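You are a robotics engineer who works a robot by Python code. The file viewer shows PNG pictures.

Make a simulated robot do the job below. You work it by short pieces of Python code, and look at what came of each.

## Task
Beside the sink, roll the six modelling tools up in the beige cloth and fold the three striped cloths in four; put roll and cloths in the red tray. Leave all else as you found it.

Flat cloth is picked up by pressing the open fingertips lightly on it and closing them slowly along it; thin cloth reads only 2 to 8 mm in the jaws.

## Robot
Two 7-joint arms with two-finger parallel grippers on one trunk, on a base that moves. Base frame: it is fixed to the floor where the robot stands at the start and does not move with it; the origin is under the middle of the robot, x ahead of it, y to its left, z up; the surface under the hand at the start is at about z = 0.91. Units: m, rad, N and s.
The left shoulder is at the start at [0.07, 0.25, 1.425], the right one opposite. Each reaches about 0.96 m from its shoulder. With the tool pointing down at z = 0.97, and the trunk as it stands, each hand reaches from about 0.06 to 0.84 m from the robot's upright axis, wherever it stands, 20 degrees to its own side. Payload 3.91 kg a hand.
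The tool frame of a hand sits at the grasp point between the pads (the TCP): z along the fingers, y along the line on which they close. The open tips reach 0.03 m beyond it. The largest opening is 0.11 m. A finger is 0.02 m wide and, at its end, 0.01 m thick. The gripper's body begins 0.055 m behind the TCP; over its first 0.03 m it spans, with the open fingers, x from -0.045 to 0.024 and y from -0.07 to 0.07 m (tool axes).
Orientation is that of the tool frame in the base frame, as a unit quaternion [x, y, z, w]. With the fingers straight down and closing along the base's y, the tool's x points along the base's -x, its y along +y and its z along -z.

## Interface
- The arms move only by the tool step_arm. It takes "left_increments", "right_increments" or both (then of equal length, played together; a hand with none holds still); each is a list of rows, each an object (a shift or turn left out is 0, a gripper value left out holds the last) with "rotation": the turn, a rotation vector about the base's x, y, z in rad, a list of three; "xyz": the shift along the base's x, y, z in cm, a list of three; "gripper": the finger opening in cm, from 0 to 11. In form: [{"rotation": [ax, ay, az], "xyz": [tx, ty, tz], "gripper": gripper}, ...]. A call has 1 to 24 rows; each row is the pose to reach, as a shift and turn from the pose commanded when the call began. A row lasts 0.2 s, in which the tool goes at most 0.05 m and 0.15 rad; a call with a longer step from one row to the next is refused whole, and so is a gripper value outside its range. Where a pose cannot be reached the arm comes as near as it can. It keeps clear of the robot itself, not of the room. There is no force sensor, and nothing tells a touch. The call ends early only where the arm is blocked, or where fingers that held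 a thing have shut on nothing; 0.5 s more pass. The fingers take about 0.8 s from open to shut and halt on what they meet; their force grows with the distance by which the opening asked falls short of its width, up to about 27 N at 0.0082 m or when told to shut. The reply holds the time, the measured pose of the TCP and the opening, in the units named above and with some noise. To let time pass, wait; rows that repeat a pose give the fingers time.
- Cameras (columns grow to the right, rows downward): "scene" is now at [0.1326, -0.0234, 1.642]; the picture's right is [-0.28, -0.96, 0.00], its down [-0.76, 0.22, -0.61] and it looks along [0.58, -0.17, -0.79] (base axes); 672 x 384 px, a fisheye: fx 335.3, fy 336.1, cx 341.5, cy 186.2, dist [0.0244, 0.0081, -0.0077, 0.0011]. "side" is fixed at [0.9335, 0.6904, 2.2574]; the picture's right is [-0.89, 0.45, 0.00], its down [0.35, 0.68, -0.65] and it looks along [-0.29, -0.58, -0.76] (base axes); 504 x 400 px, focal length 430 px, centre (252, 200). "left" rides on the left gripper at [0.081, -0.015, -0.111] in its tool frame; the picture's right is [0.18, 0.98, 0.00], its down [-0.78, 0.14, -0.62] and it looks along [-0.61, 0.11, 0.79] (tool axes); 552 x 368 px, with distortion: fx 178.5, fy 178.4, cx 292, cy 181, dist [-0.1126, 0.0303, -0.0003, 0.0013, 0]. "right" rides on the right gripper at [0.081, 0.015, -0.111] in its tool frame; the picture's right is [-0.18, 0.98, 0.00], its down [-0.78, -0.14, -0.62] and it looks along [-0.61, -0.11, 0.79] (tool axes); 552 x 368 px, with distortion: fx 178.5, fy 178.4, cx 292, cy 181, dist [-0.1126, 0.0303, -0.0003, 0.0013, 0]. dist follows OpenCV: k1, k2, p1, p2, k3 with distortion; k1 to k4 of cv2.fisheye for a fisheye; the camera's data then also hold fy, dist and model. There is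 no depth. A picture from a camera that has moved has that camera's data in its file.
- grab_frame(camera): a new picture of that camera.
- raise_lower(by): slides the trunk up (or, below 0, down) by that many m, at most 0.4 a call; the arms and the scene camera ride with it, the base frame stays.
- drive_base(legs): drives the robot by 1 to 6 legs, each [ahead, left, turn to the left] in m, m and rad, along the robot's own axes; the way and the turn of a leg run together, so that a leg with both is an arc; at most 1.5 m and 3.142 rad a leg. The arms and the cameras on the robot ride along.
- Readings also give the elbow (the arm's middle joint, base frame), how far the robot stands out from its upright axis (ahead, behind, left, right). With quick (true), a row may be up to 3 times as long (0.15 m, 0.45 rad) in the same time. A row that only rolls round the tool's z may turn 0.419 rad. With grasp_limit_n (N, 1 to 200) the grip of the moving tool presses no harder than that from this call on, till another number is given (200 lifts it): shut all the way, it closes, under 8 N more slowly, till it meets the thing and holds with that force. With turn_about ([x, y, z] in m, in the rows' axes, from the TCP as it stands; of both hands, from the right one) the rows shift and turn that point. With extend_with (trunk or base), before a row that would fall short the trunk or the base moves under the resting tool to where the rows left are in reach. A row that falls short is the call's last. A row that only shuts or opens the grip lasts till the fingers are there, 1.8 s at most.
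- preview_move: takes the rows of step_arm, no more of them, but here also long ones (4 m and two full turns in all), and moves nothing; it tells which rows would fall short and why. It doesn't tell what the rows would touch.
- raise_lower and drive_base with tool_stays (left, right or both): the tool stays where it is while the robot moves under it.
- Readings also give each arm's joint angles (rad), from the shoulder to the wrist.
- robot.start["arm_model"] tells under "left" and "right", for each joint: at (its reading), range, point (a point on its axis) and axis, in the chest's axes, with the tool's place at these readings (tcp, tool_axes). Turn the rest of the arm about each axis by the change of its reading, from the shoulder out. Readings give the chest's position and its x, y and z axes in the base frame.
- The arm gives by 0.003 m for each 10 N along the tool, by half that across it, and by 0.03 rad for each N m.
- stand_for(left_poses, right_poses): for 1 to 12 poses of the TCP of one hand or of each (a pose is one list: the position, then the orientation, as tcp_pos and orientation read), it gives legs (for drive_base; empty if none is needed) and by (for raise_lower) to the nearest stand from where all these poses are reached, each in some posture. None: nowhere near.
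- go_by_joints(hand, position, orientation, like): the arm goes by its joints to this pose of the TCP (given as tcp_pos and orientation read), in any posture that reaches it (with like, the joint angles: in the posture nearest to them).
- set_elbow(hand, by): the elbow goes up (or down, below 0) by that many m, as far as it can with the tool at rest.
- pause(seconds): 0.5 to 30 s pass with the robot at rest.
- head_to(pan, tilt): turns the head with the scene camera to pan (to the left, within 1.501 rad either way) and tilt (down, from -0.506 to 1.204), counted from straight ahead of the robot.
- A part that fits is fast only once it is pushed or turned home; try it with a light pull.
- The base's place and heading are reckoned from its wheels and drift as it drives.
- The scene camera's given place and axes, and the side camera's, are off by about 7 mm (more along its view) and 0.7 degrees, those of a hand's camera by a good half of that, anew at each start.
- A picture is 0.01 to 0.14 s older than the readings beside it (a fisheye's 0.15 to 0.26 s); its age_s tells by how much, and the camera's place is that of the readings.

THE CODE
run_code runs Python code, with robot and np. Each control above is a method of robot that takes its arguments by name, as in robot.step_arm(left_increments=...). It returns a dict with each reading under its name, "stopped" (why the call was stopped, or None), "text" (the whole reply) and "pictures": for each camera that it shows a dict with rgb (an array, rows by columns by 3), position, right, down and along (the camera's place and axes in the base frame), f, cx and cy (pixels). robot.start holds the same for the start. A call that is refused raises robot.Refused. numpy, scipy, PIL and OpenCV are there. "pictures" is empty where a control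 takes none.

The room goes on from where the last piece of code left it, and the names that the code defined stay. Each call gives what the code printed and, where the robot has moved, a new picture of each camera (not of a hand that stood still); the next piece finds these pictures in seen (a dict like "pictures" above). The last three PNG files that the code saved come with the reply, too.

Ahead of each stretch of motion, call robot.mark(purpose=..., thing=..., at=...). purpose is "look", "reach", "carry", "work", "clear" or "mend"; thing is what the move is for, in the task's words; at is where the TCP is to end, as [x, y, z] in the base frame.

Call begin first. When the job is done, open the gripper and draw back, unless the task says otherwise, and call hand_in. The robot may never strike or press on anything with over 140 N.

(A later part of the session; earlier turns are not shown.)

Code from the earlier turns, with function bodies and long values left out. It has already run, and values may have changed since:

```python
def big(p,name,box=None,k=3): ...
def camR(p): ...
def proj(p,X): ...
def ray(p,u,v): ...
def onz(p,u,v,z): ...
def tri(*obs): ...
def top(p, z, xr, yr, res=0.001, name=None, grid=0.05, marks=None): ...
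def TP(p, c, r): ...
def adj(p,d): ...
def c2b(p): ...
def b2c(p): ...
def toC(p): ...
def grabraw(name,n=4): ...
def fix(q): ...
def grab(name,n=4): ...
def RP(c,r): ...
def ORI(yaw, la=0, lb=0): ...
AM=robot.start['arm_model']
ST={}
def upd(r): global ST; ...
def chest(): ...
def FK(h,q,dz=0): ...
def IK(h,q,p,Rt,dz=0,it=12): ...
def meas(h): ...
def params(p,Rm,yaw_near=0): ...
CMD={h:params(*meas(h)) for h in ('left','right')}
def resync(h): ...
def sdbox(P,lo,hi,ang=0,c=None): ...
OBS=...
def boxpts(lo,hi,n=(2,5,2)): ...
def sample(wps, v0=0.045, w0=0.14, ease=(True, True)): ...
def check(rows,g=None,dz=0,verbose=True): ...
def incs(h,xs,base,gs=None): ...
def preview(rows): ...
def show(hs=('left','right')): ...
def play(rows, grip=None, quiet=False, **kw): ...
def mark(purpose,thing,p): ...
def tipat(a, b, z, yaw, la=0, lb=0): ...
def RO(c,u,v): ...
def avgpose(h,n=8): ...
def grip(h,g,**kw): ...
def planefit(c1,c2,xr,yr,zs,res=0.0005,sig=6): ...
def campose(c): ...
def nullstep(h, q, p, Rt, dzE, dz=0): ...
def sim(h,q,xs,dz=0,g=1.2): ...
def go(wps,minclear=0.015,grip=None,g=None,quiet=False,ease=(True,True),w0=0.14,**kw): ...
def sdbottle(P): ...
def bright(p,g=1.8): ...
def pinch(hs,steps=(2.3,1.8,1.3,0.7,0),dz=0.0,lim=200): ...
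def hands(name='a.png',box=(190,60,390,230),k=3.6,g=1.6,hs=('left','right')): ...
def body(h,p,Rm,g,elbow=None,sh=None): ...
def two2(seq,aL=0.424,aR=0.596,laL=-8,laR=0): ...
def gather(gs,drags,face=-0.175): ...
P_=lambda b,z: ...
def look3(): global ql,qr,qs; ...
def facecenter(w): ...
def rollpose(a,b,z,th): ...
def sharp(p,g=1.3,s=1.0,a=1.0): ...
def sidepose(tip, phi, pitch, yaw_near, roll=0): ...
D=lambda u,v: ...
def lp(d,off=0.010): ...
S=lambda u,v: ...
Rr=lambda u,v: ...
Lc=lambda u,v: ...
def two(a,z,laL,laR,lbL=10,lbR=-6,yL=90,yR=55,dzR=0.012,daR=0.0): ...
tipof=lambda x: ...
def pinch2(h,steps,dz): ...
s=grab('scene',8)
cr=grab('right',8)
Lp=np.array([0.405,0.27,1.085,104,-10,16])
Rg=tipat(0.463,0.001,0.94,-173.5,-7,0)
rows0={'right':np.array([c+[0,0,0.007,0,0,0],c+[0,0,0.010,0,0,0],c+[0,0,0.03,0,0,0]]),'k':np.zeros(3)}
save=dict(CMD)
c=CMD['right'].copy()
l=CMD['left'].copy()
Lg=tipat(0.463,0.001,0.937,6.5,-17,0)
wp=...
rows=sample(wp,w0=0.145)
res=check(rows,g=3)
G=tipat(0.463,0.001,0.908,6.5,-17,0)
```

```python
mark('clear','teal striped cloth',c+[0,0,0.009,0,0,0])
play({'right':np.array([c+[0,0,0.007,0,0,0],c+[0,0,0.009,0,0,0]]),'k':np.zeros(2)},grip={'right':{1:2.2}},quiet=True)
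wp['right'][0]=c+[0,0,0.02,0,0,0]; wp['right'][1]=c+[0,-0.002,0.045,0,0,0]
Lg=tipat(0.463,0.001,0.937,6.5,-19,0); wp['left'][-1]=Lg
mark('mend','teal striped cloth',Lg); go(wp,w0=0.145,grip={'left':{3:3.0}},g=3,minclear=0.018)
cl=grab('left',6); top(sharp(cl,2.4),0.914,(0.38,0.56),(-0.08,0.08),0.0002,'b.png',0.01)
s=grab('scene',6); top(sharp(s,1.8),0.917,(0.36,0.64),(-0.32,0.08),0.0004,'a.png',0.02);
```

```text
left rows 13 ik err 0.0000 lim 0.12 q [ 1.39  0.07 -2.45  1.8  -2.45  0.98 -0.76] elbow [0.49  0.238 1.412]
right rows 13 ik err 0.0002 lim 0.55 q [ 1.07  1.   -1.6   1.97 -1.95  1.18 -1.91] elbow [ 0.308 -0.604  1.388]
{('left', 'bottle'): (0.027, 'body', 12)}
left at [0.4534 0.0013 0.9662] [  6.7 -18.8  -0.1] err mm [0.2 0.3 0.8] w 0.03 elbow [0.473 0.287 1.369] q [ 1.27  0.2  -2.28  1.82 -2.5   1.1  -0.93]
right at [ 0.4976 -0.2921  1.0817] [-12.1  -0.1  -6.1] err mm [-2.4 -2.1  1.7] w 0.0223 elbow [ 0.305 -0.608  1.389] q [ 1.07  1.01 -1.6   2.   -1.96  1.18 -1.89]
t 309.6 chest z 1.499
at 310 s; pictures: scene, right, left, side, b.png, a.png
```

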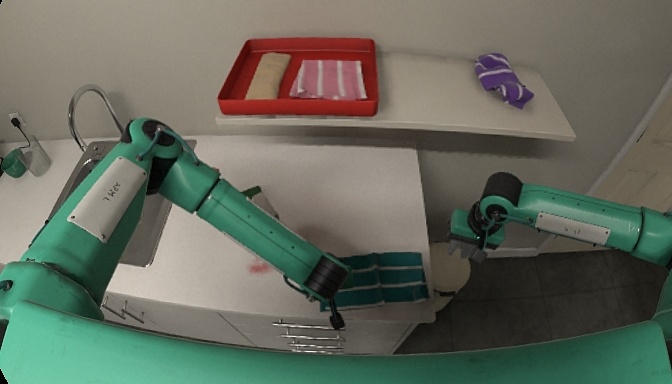

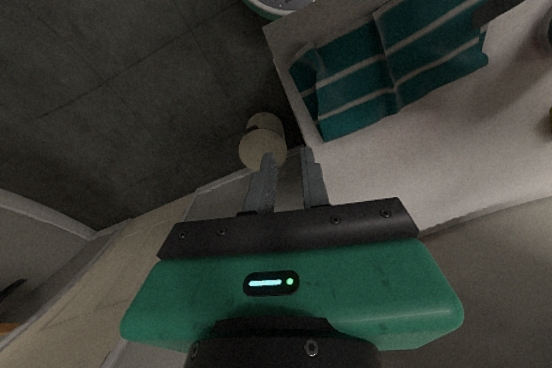

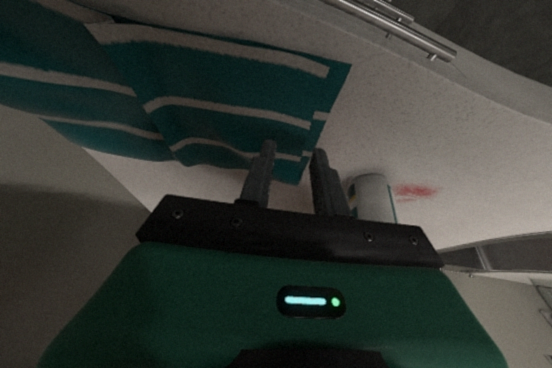

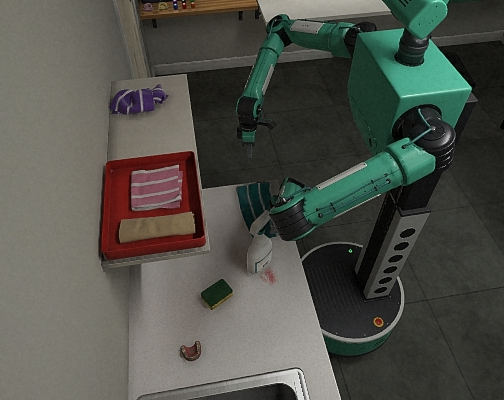

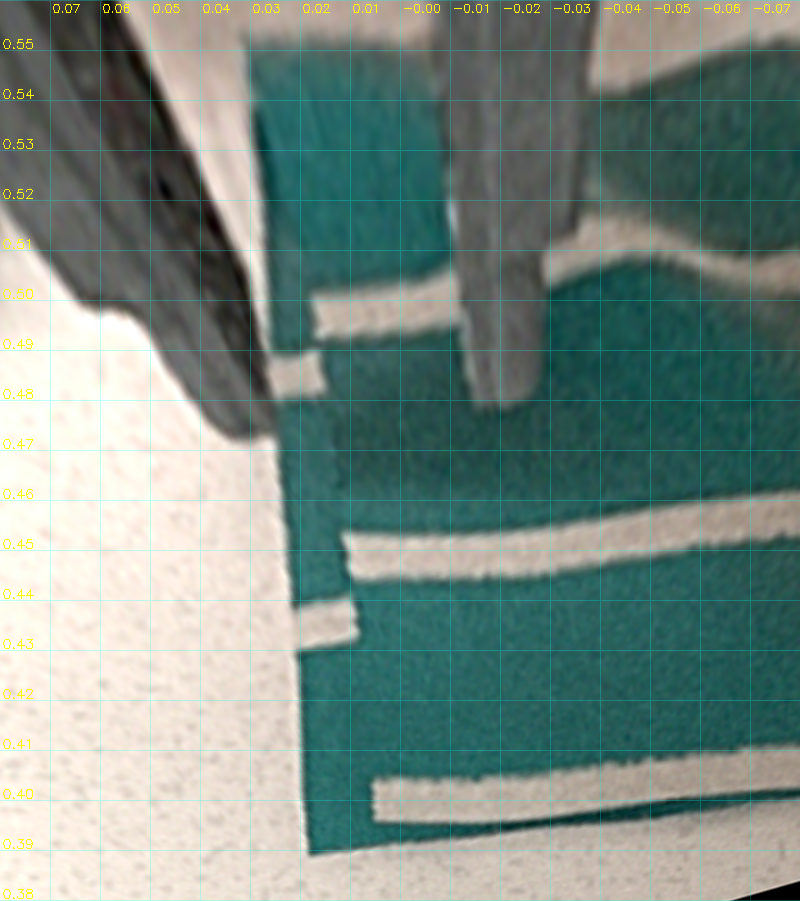

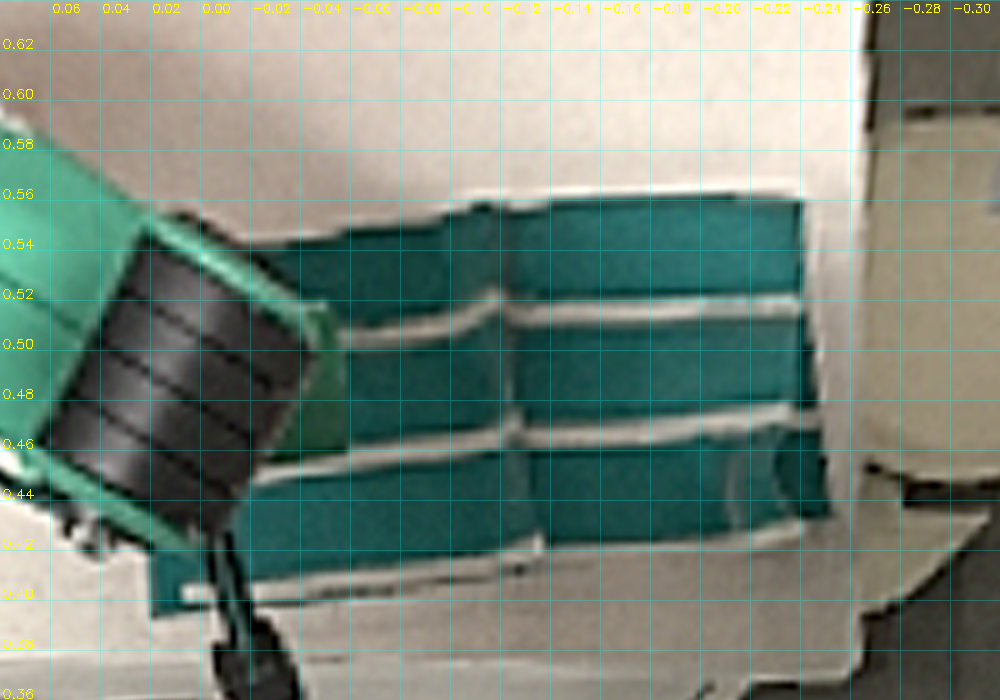

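```python
L1=tipat(0.464,-0.001,0.9088,6.0,-19,0); mark('reach','teal striped cloth',L1)
go({'left':[L1],'v':[0.015]},minclear=0.012)
ez=params(*meas('left'),0)[2]-L1[2]; print(ez); assert ez>0.003
mark('work','teal striped cloth',L1)
rows={'left':np.array([L1+[0.0002,-0.002,0.001,0,0,0],L1+[0.0004,-0.004,0.0015,0,0,0],L1+[0.0006,-0.006,0.002,0,0,0]]),'k':np.zeros(3)}
play(rows,grip={'left':{0:2.2,1:1.4,2:0}})
cl=grab('left',6); top(sharp(cl,2.4),0.914,(0.38,0.56),(-0.08,0.08),0.0002,'b.png',0.01); big(sharp(cl,2.8),'a.png',(200,20,400,190),6)
```

```text
left rows 3 ik err 0.0001 lim 0.27 q [ 1.21  0.18 -2.29  1.73 -2.53  1.06 -0.95] elbow [0.466 0.278 1.349]
{('left', 'bottle'): (0.021, 'fore', 2)}
left at [ 0.454  -0.001   0.9424] [  6.1 -19.   -0.3] err mm [-0.2 -0.   5.2] w 0.0305 elbow [0.468 0.279 1.353] q [ 1.22  0.18 -2.29  1.75 -2.52  1.08 -0.94]
t 310.5 chest z 1.4995
0.00523444273202045
left at [ 0.4551 -0.0072  0.9427] [  6.1 -19.2   0.1] err mm [ 0.2 -0.2  3.5] w 0.0046 elbow [0.468 0.276 1.351] q [ 1.22  0.17 -2.29  1.75 -2.52  1.08 -0.94]
t 311.6 chest z 1.499
at 312 s; pictures: scene, left, side, b.png, a.png
```

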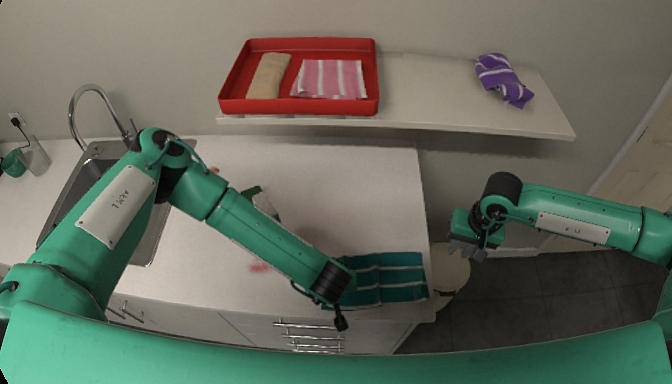

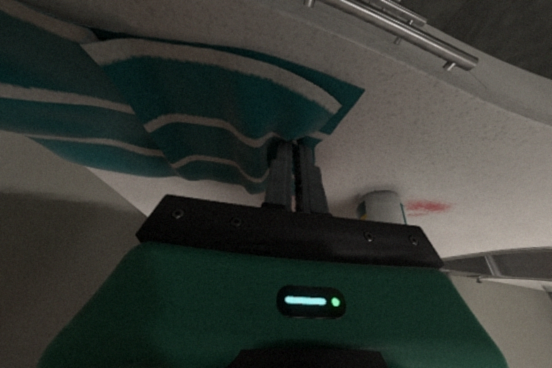

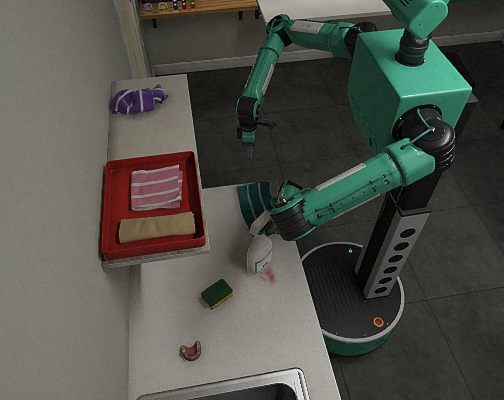

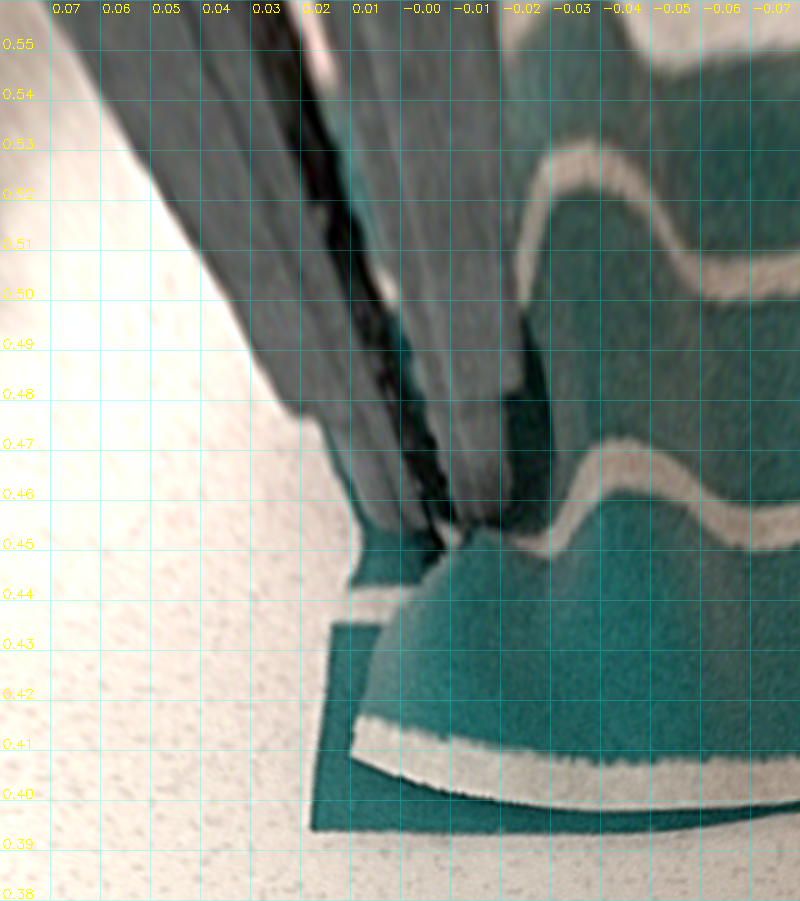

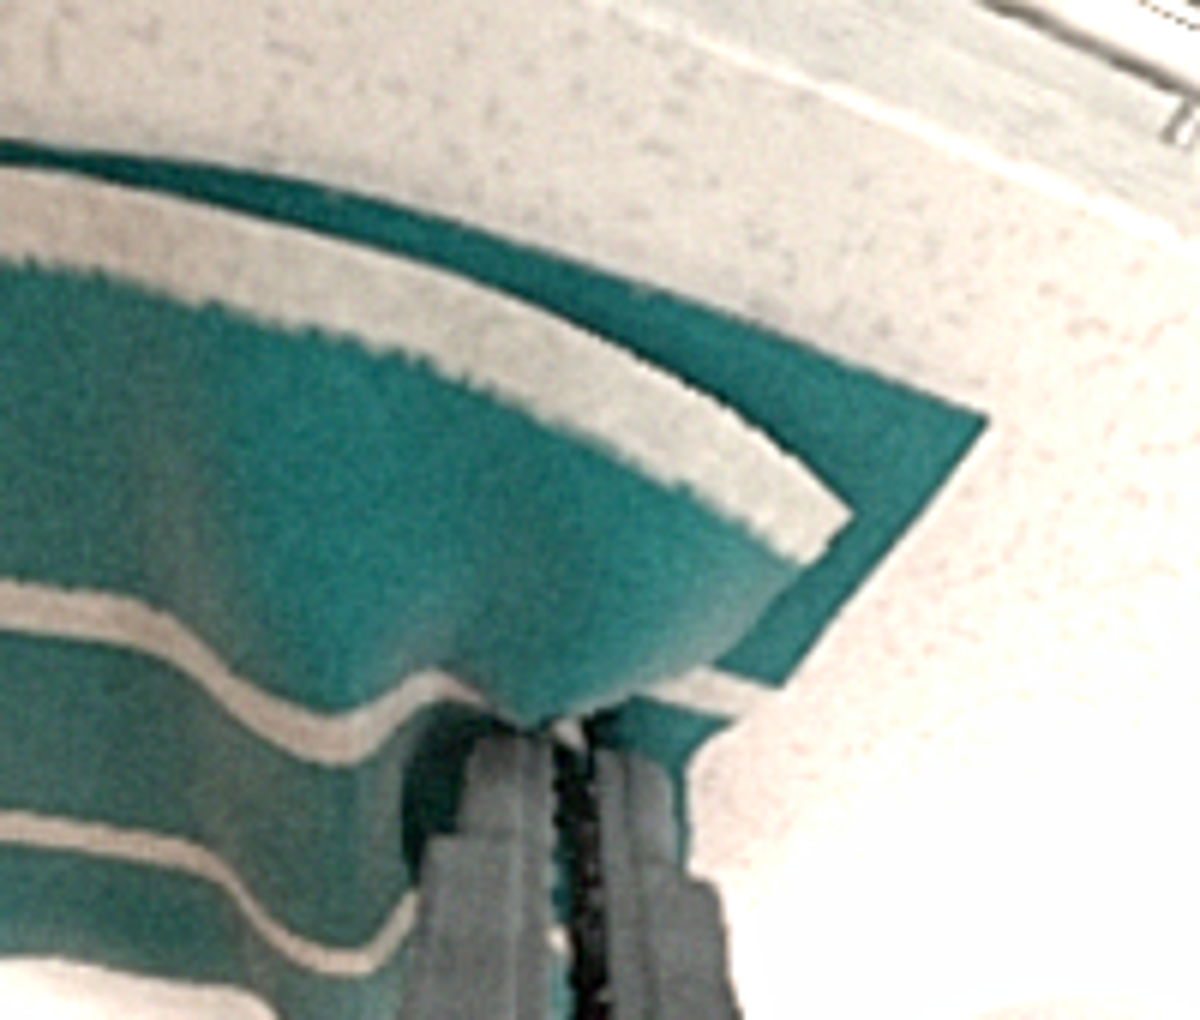

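```python
L2=tipat(0.466,-0.025,0.985,6,-19,0); mark('work','teal striped cloth',L2)
go({'left':[tipat(0.465,-0.009,0.94,6,-19,0),L2],'v':[0.015,0.025]},minclear=0.012)
cl=grab('left',4); big(sharp(cl,2.6),'a.png',(130,0,420,210),4.5); cr=grab('right',4); big(sharp(cr,2.2),'b.png',(270,0,552,150),4.5)
```

```text
left rows 5 ik err 0.0001 lim 0.28 q [ 1.35  0.16 -2.23  1.87 -2.4   1.15 -0.95] elbow [0.484 0.269 1.4  ]
{('left', 'bottle'): (0.024, 'fore', 0)}
left at [ 0.4558 -0.025   1.0143] [  6.1 -19.    0. ] err mm [-0.4 -0.   0.9] w 0.0017 elbow [0.483 0.275 1.395] q [ 1.34  0.17 -2.22  1.88 -2.41  1.17 -0.95]
t 313.0 chest z 1.499
at 313 s; pictures: scene, left, side, a.png, b.png
```

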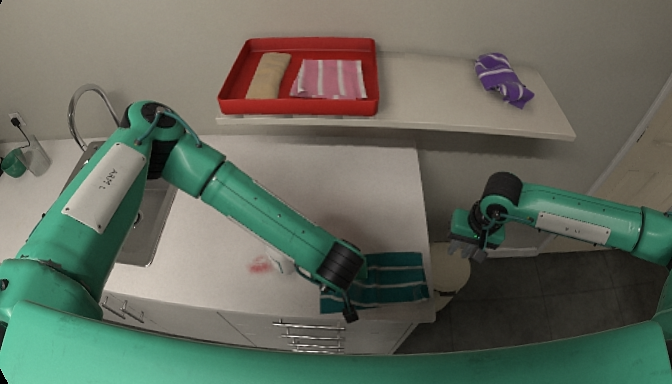

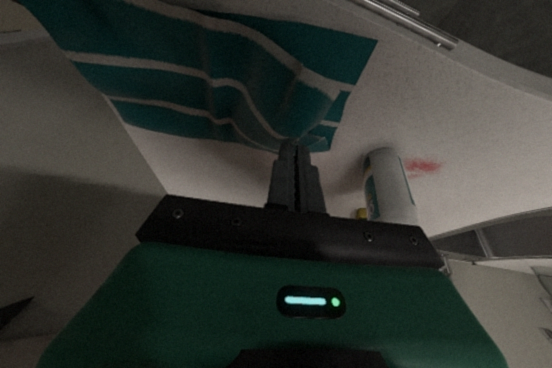

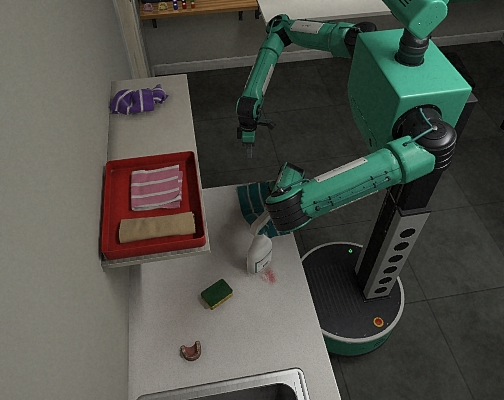

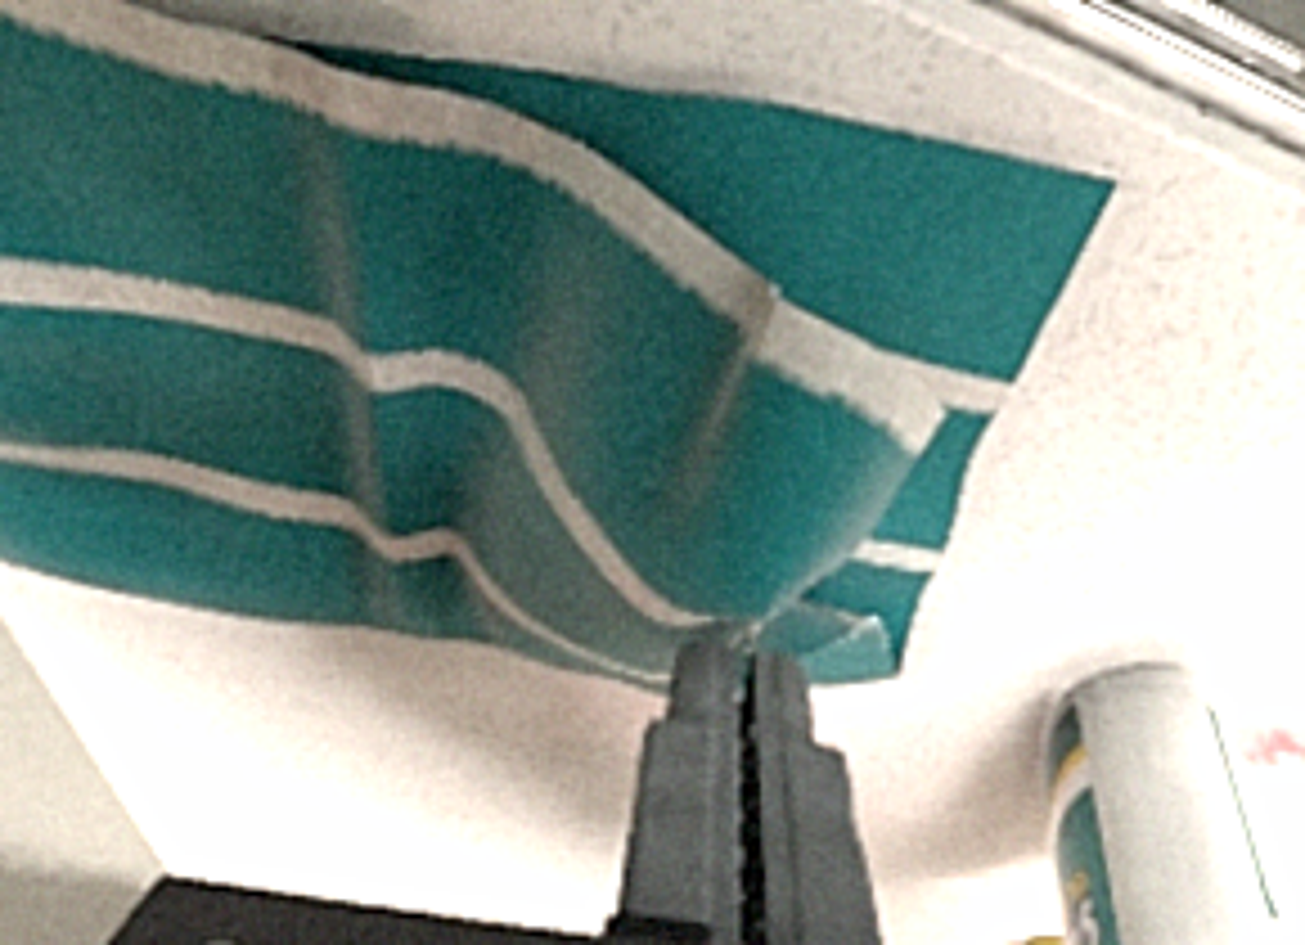

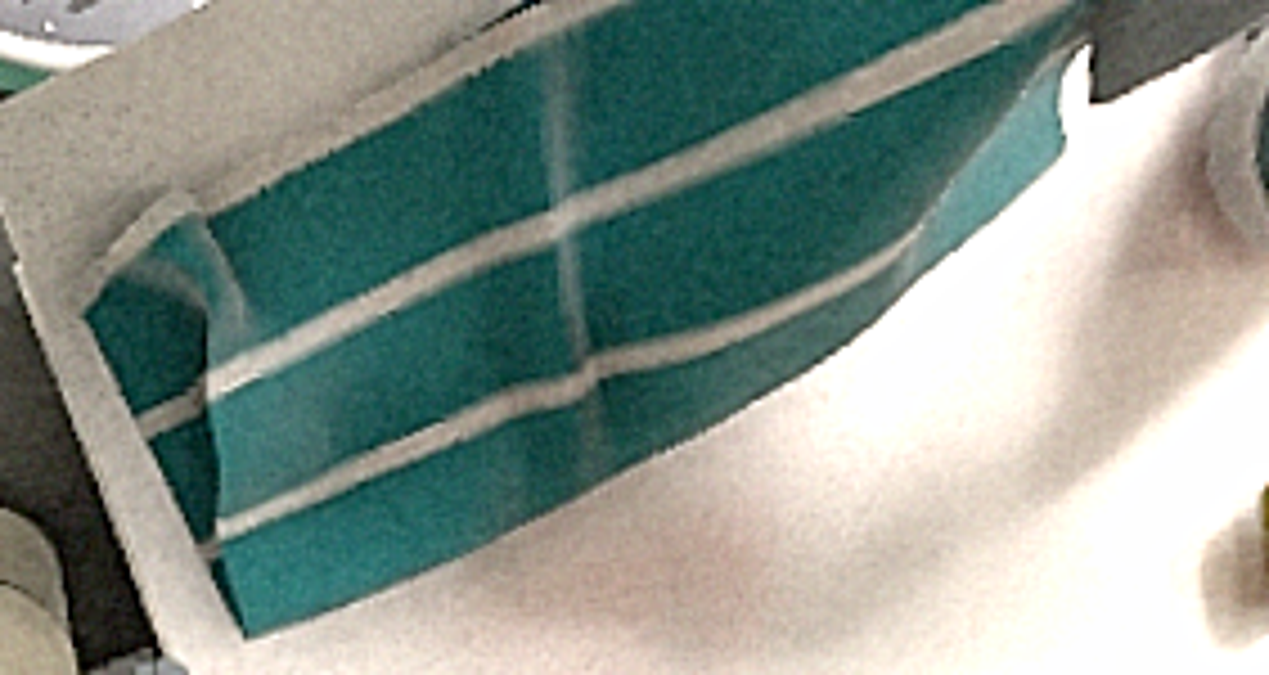

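```python
cl=grab('left',6); top(sharp(cl,2.4),0.914,(0.37,0.58),(-0.14,0.08),0.00025,'b.png',0.01)
s=grab('scene',6); top(sharp(s,1.8),0.917,(0.36,0.64),(-0.32,0.08),0.0004,'a.png',0.02);
```

```text
at 313 s; pictures: b.png, a.png
```

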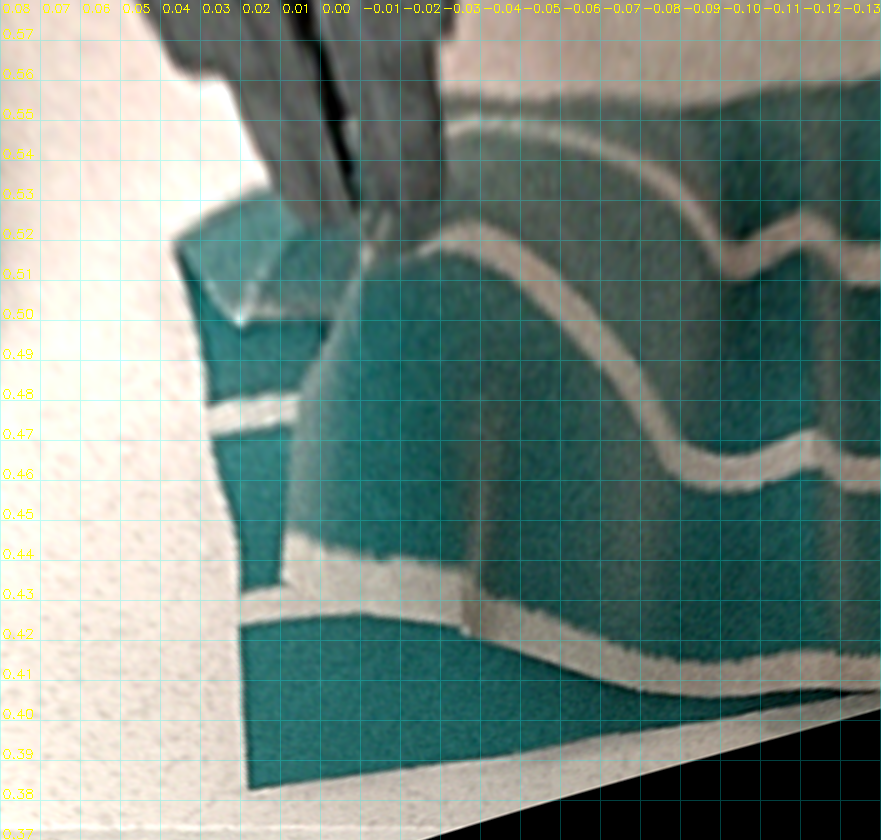

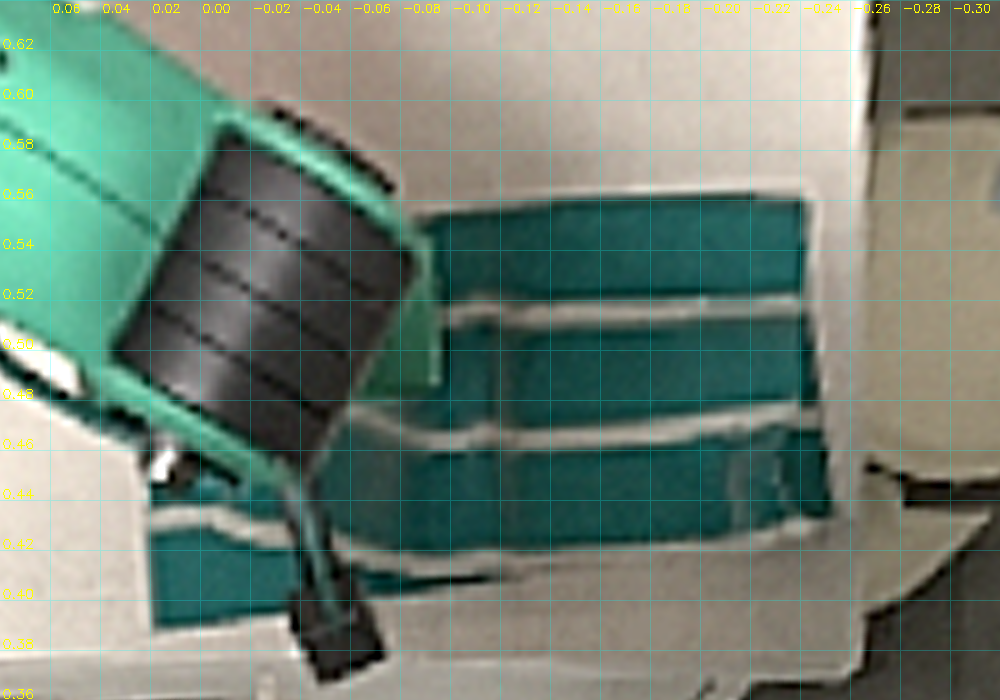

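```python
P1=tipat(0.459,-0.014,0.919,6,-19,0); P2=tipat(0.458,-0.008,0.922,6,-19,0); mark('mend','teal striped cloth',P2)
go({'left':[tipat(0.461,-0.014,0.945,6,-19,0),P1],'v':[0.025,0.018]},minclear=0.012,quiet=True)
play({'left':np.array([(P1+P2)/2,P2]),'k':np.zeros(2)},grip={'left':{0:4.6}})
cl=grab('left',6); top(sharp(cl,2.4),0.914,(0.37,0.56),(-0.10,0.08),0.0002,'b.png',0.01); big(sharp(cl,2.8),'a.png',(180,20,400,190),5.5)
```

```text
left rows 5 ik err 0.0001 lim 0.30 q [ 1.22  0.16 -2.27  1.75 -2.51  1.09 -0.95] elbow [0.468 0.271 1.35 ]
{('left', 'bottle'): (0.028, 'fore', 4)}
left at [ 0.4479 -0.0078  0.9507] [  6.1 -18.9  -0.1] err mm [-0.3  0.2  0.3] w 0.0461 elbow [0.47  0.275 1.356] q [ 1.23  0.17 -2.29  1.78 -2.52  1.1  -0.92]
t 315.8 chest z 1.5
at 316 s; pictures: scene, left, side, b.png, a.png
```

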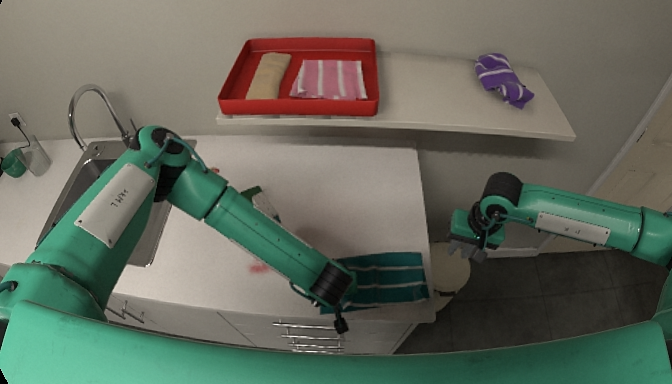

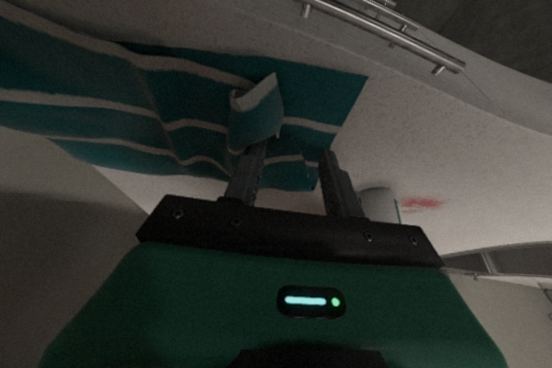

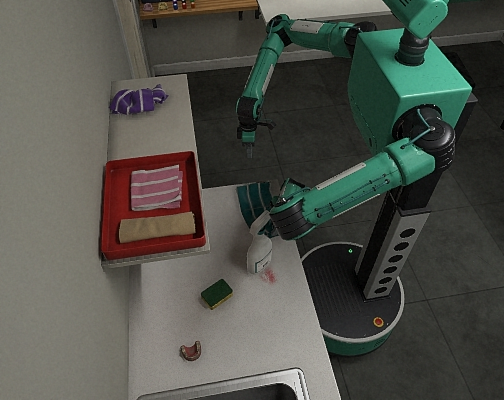

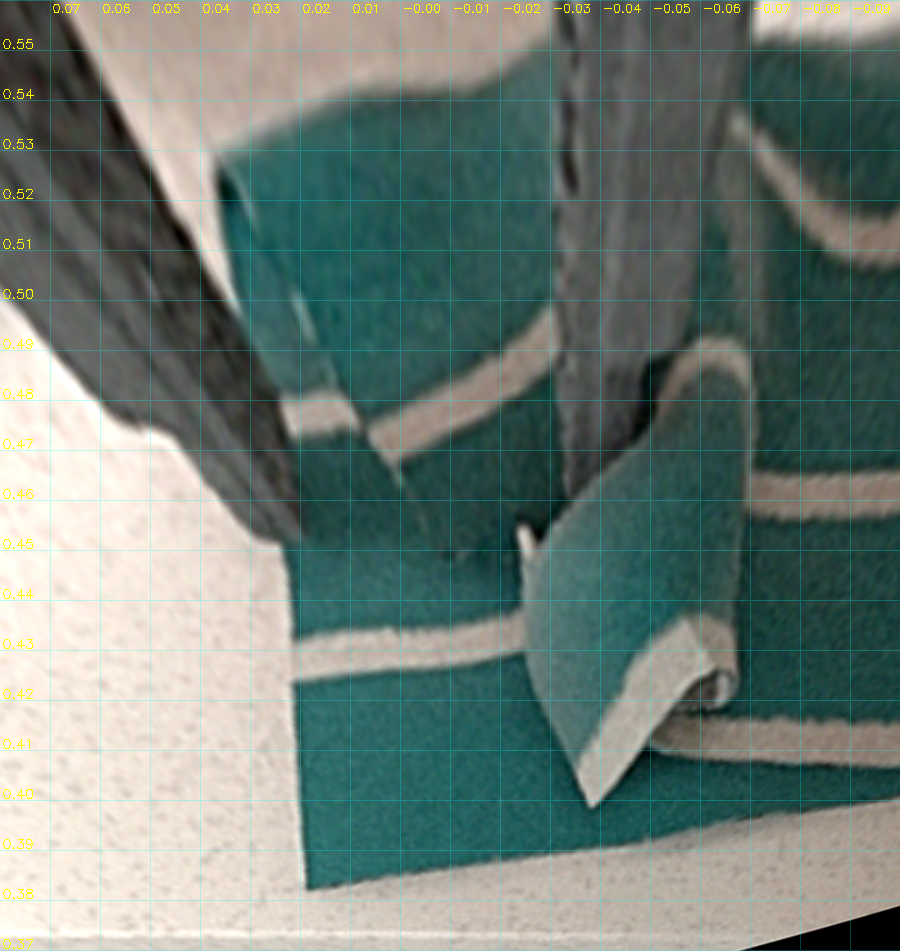

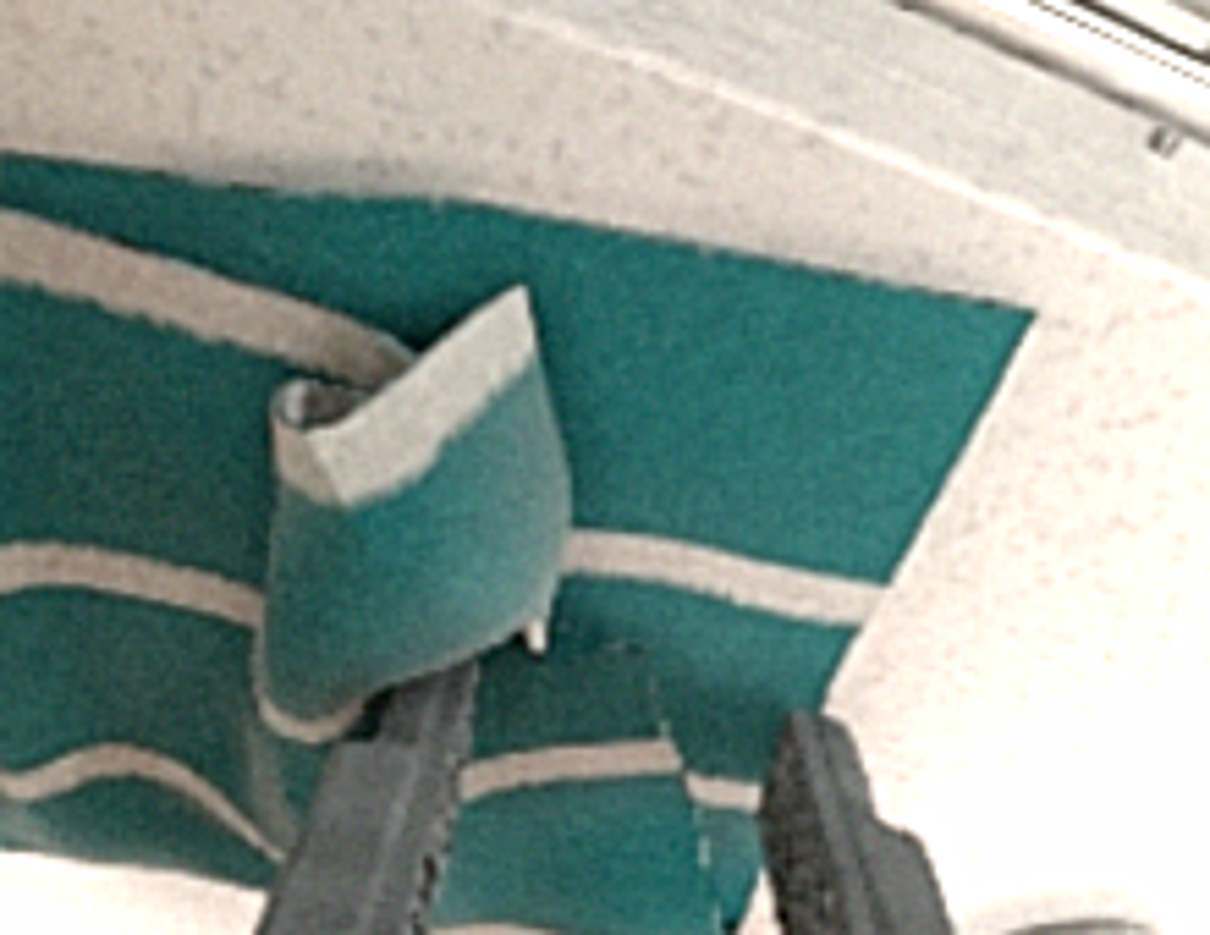

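```python
l=CMD['left'].copy(); r_=CMD['right'].copy()
Lh=tipat(0.405,-0.02,0.975,96,-3,18); Rh=tipat(0.445,-0.225,0.965,-84,0,0)
wp={'left':[l+[0,0.004,0.035,0,0,0],[0.44,0.0,1.015,45,-13,8],Lh],'right':[r_+[-0.005,0.008,-0.005,-8,0,0],[0.47,-0.26,1.045,-48,0,-3],Rh]}
rows=sample(wp,w0=0.145); res=check(rows,g=3); print(res['arms'],len(rows['k'])); r=preview(rows)
```

```text
left rows 14 ik err 0.0000 lim 0.29 q [ 0.94  0.52 -1.8   1.95 -2.37  1.01  0.15] elbow [0.385 0.404 1.287]
right rows 14 ik err 0.0002 lim 0.52 q [ 0.8   0.8  -1.53  1.94 -2.28  1.3  -0.44] elbow [ 0.314 -0.553  1.296]
{('left', 'bottle'): (0.03, 'body', 12), 'arms': (0.039, 'cam', 'cam', 13)}
(0.039, 'cam', 'cam', 13) 14
every row is in reach
at 316 s; pictures: scene, side
```

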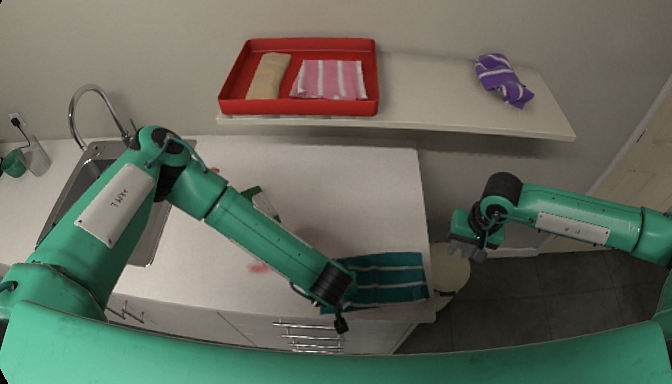

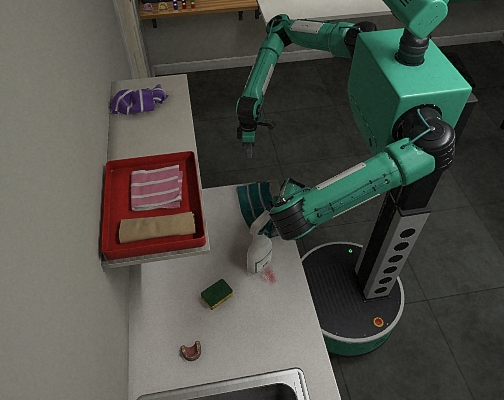

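```python
def trial(seqL,seqR,qL,qR,g=1,n=6):
    for (xl,xr) in zip(seqL,seqR):
        out=[]
        B={}
        for h,x in (('left',xl),('right',xr)):
            q=qL if h=='left' else qR; x0=prev[h]; best={}; em=0; lim=9
            for f in np.linspace(0,1,n+1)[1:]:
                xx=x0*(1-f)+x*f; Rm=ORI(*xx[3:]); q,e=IK(h,q,xx[:3],Rm); em=max(em,e); pts=FK(h,q)[2]; rg=np.array(AM[h]['range']); m=np.minimum(q-rg[:,0],rg[:,1]-q); lim=min(lim,m.min())
                bd=body(h,xx[:3],Rm,g,pts[3],pts[1])
                for pn,(P,r) in bd.items():
                    for on in ('bottle','shelf','tray'):
                        if pn in('tip','finger') and on!='bottle': continue
                        d=OBS[on](P).min()-r
                        if d<best.get('c',(9,))[0]: best['c']=(round(float(d),3),on,pn)
            B[h]=bd; prev[h]=x
            if h=='left': qL=q
            else: qR=q
            out.append('%s e%.3f lim%.2f(j%d) el%s %s'%(h[0],em,lim,m.argmin()+1,pts[3].round(2),best['c']))
        d=min(np.linalg.norm(P1[:,None]-P2[None],axis=2).min()-r1-r2 for P1,r1 in B['left'].values() for P2,r2 in B['right'].values())
        print(' | '.join(out),'arms %.3f'%d)
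    return qL,qR
def frontgrip(tip,phi,pitch,hand):
    # fingers along azimuth phi, pitched down, closing up/down, camera toward the other hand
    return sidepose(tip,phi,pitch,90 if hand=='left' else -90,roll=90 if hand=='left' else -90)
qL=sim('left',np.array(ST['left_joint angles']),rows['left'])[0]; qR=sim('right',np.array(ST['right_joint angles']),rows['right'])[0]
prev={'left':Lh,'right':Rh}
gl=frontgrip((0.372,-0.05,0.912),-28,22,'left'); gr=frontgrip((0.372,-0.177,0.912),28,22,'right'); print(gl.round(3),gr.round(3),ORI(*gl[3:])[:,0].round(2),ORI(*gr[3:])[:,0].round(2))
sL=[tipat(0.42,0.0,1.1,100,-3,18),tipat(0.39,-0.13,1.24,140,-5,10),tipat(0.36,-0.28,1.21,180,-8,8),tipat(0.36,-0.28,1.16,180,-8,8),tipat(0.36,-0.15,1.10,180,-8,0),tipat(0.36,-0.0,1.03,180,-10,0),tipat(0.36,-0.17,0.93,180,-12,0),tipat(0.33,-0.10,0.99,140,-30,15),gl,tipat(0.42,-0.05,1.08,95,-35,25),tipat(0.5,-0.03,1.3,90,-10,25),tipat(0.66,0.085,1.42,90,-10,25),tipat(0.93,0.085,1.41,90,-28,22),tipat(0.78,0.085,1.28,90,-20,22)]
sR=[tipat(0.45,-0.26,1.1,-80,0,0),tipat(0.57,-0.32,1.24,-40,-3,-3),tipat(0.63,-0.28,1.21,0,-8,-5),tipat(0.63,-0.28,1.16,0,-8,-5),tipat(0.63,-0.15,1.10,0,-8,0),tipat(0.63,-0.0,1.03,0,-8,-5),tipat(0.63,-0.17,0.93,0,-8,0),tipat(0.42,-0.27,1.0,-45,-25,-20),gr,tipat(0.42,-0.177,1.08,-95,-35,-25),tipat(0.5,-0.157,1.3,-90,-10,-25),tipat(0.66,-0.042,1.42,-90,-10,-25),tipat(0.93,-0.042,1.41,-90,-28,-22),tipat(0.78,-0.042,1.28,-90,-20,-22)]
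trial(sL,sR,qL,qR);
```

```text
[ 3.4700e-01 -3.7000e-02  9.2300e-01  6.2000e+01 -6.0040e+01  3.1924e+01] [  0.347  -0.19    0.923 -62.    -60.04  -31.924] [-0.47 -0.88  0.  ] [-0.47  0.88  0.  ]
l e0.000 lim0.34(j4) el[0.4  0.44 1.35] (0.018, 'bottle', 'body') | r e0.000 lim0.33(j4) el[ 0.31 -0.6   1.37] (0.168, 'shelf', 'body') arms 0.087
l e0.000 lim0.32(j6) el[0.48 0.25 1.37] (0.041, 'bottle', 'body') | r e0.000 lim0.35(j6) el[ 0.32 -0.61  1.44] (0.085, 'shelf', 'body') arms 0.072
l e0.000 lim0.12(j2) el[0.45 0.09 1.34] (0.097, 'bottle', 'upper') | r e0.000 lim0.47(j6) el[ 0.36 -0.58  1.42] (0.052, 'shelf', 'body') arms 0.052
l e0.000 lim0.13(j2) el[0.43 0.1  1.32] (0.074, 'bottle', 'upper') | r e0.000 lim0.59(j6) el[ 0.36 -0.58  1.41] (0.032, 'shelf', 'body') arms 0.052
l e0.000 lim0.19(j6) el[0.44 0.2  1.3 ] (0.064, 'bottle', 'elb') | r e0.000 lim0.60(j6) el[ 0.43 -0.47  1.36] (0.032, 'shelf', 'body') arms 0.048
l e0.000 lim0.32(j4) el[0.41 0.36 1.29] (0.079, 'bottle', 'cam') | r e0.000 lim0.61(j2) el[ 0.45 -0.35  1.31] (0.035, 'shelf', 'wrist') arms 0.055
l e0.000 lim0.33(j5) el[0.39 0.18 1.23] (0.051, 'bottle', 'upper') | r e0.000 lim0.67(j5) el[ 0.4  -0.45  1.29] (0.04, 'shelf', 'wrist') arms 0.060
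l e0.000 lim0.04(j5) el[0.47 0.15 1.36] (0.054, 'bottle', 'upper') | r e0.000 lim0.06(j5) el[ 0.17 -0.64  1.34] (0.1, 'shelf', 'wrist') arms 0.095
l e0.174 lim0.00(j3) el[0.43 0.07 1.33] (0.091, 'bottle', 'fore') | r e0.000 lim0.00(j5) el[-0.09 -0.43  1.18] (0.283, 'bottle', 'tip') arms 0.042
l e0.147 lim0.00(j3) el[0.49 0.16 1.53] (0.08, 'bottle', 'body') | r e0.000 lim0.00(j5) el[ 0.03 -0.52  1.18] (0.267, 'bottle', 'tip') arms 0.040
l e0.006 lim0.00(j3) el[0.41 0.37 1.7 ] (0.066, 'bottle', 'body') | r e0.000 lim0.04(j4) el[ 0.34 -0.6   1.55] (0.178, 'shelf', 'body') arms 0.040
l e0.000 lim0.34(j3) el[0.38 0.45 1.67] (0.145, 'tray', 'body') | r e0.000 lim0.33(j4) el[ 0.45 -0.46  1.6 ] (0.169, 'tray', 'body') arms 0.040
l e0.000 lim0.51(j3) el[0.48 0.3  1.59] (0.132, 'tray', 'body') | r e0.000 lim0.47(j2) el[ 0.5  -0.29  1.56] (0.133, 'tray', 'body') arms 0.020
l e0.000 lim0.40(j3) el[0.45 0.39 1.6 ] (0.022, 'tray', 'body') | r e0.000 lim0.56(j3) el[ 0.48 -0.41  1.53] (0.028, 'tray', 'body') arms 0.022
at 316 s; pictures: none, as the robot has not moved
```

```python
qL0=sim('left',np.array(ST['left_joint angles']),rows['left'])[0]; qR0=sim('right',np.array(ST['right_joint angles']),rows['right'])[0]
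for la in (-35,-42,-50):
  for lb in (15,25):
    prev={'left':Lh,'right':Rh}; print(la,lb)
    sL=[tipat(0.375,-0.03,0.915,90,la,lb)]; sR=[tipat(0.375,-0.157,0.915,-90,la,-lb)]
    q=trial(sL,sR,qL0,qR0,n=12); print(q[0].round(2),q[1].round(2))
print({k:v for k,v in ST.items() if 'stand' in k or 'reach' in k or 'out' in k})
```

```text
-35 15
l e0.044 lim0.00(j3) el[0.47 0.18 1.35] (0.04, 'bottle', 'body') | r e0.101 lim0.00(j3) el[ 0.47 -0.36  1.36] (0.18, 'shelf', 'elb') arms -0.021
[ 1.22 -0.09 -2.57  1.9  -2.86  1.3   1.21] [ 1.24  0.23 -2.57  2.04 -2.86  1.26  1.09]
-35 25
l e0.118 lim0.00(j3) el[0.47 0.18 1.36] (0.039, 'bottle', 'body') | r e0.009 lim0.00(j5) el[-0.08 -0.39  1.16] (0.206, 'bottle', 'cam') arms 0.035
[ 1.25 -0.09 -2.57  1.92 -2.86  1.24  1.32] [-0.54  0.28 -0.31  2.   -2.84  0.67 -1.29]
-42 15
l e0.060 lim0.00(j3) el[0.46 0.15 1.34] (0.042, 'bottle', 'body') | r e0.116 lim0.00(j3) el[ 0.47 -0.32  1.35] (0.173, 'shelf', 'elb') arms -0.022
[ 1.19 -0.14 -2.57  1.88 -2.86  1.44  1.25] [ 1.22  0.12 -2.57  2.03 -2.86  1.43  1.21]
-42 25
l e0.300 lim0.00(j3) el[0.46 0.14 1.35] (0.04, 'bottle', 'body') | r e0.021 lim0.00(j5) el[-0.1  -0.37  1.17] (0.206, 'bottle', 'cam') arms 0.032
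[ 1.23 -0.17 -2.57  1.91 -2.86  1.39  1.39] [-0.59  0.23 -0.29  1.97 -2.85  0.5  -1.39]
-50 15
l e0.081 lim0.00(j3) el[0.45 0.13 1.32] (0.043, 'bottle', 'body') | r e0.137 lim0.00(j3) el[ 0.47 -0.28  1.33] (0.172, 'shelf', 'elb') arms -0.025
[ 1.14 -0.2  -2.57  1.84 -2.86  1.58  1.29] [ 1.18  0.02 -2.57  2.   -2.86  1.61  1.32]
-50 25
l e0.126 lim0.00(j3) el[0.45 0.12 1.34] (0.042, 'bottle', 'body') | r e0.088 lim0.00(j2) el[-0.13 -0.26  1.18] (0.206, 'bottle', 'cam') arms 0.029
[ 1.19 -0.24 -2.57  1.88 -2.86  1.55  1.45] [-0.68 -0.06 -0.06  1.92 -2.37  0.46 -2.16]
{"left joints allow a turn about the tool's z of": [2.269, -4.538], 'stands out': [0.52, 0.29, 0.37, 0.65]}
at 316 s; pictures: none, as the robot has not moved
```

```python
mark('mend','teal striped cloth',Lh); play(rows,grip={'left':{5:3.0},'right':{3:3.0}})
cl=grab('left',6); cr=grab('right',6); s=grab('scene',6)
big(sharp(cl,2.6),'a.png',(180,0,420,200),5); big(sharp(cr,2.6),'b.png',(170,30,410,220),5); top(sharp(s,1.8),0.917,(0.36,0.64),(-0.32,0.08),0.0004,'c.png',0.02);
```

```text
left at [ 0.4039 -0.0099  1.0042] [96.3 -2.7 18.2] err mm [0.4 0.9 0.7] w 0.03 elbow [0.379 0.407 1.284] q [ 0.92  0.53 -1.78  1.96 -2.38  1.02  0.14]
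right at [ 0.4429 -0.2268  0.9963] [-84.1  -0.1   0.2] err mm [-2.1 -1.8  1.3] w 0.0305 elbow [ 0.31  -0.555  1.297] q [ 0.79  0.81 -1.53  1.96 -2.29  1.31 -0.43]
t 319.1 chest z 1.5003
at 319 s; pictures: scene, right, left, side, a.png, b.png, c.png
```

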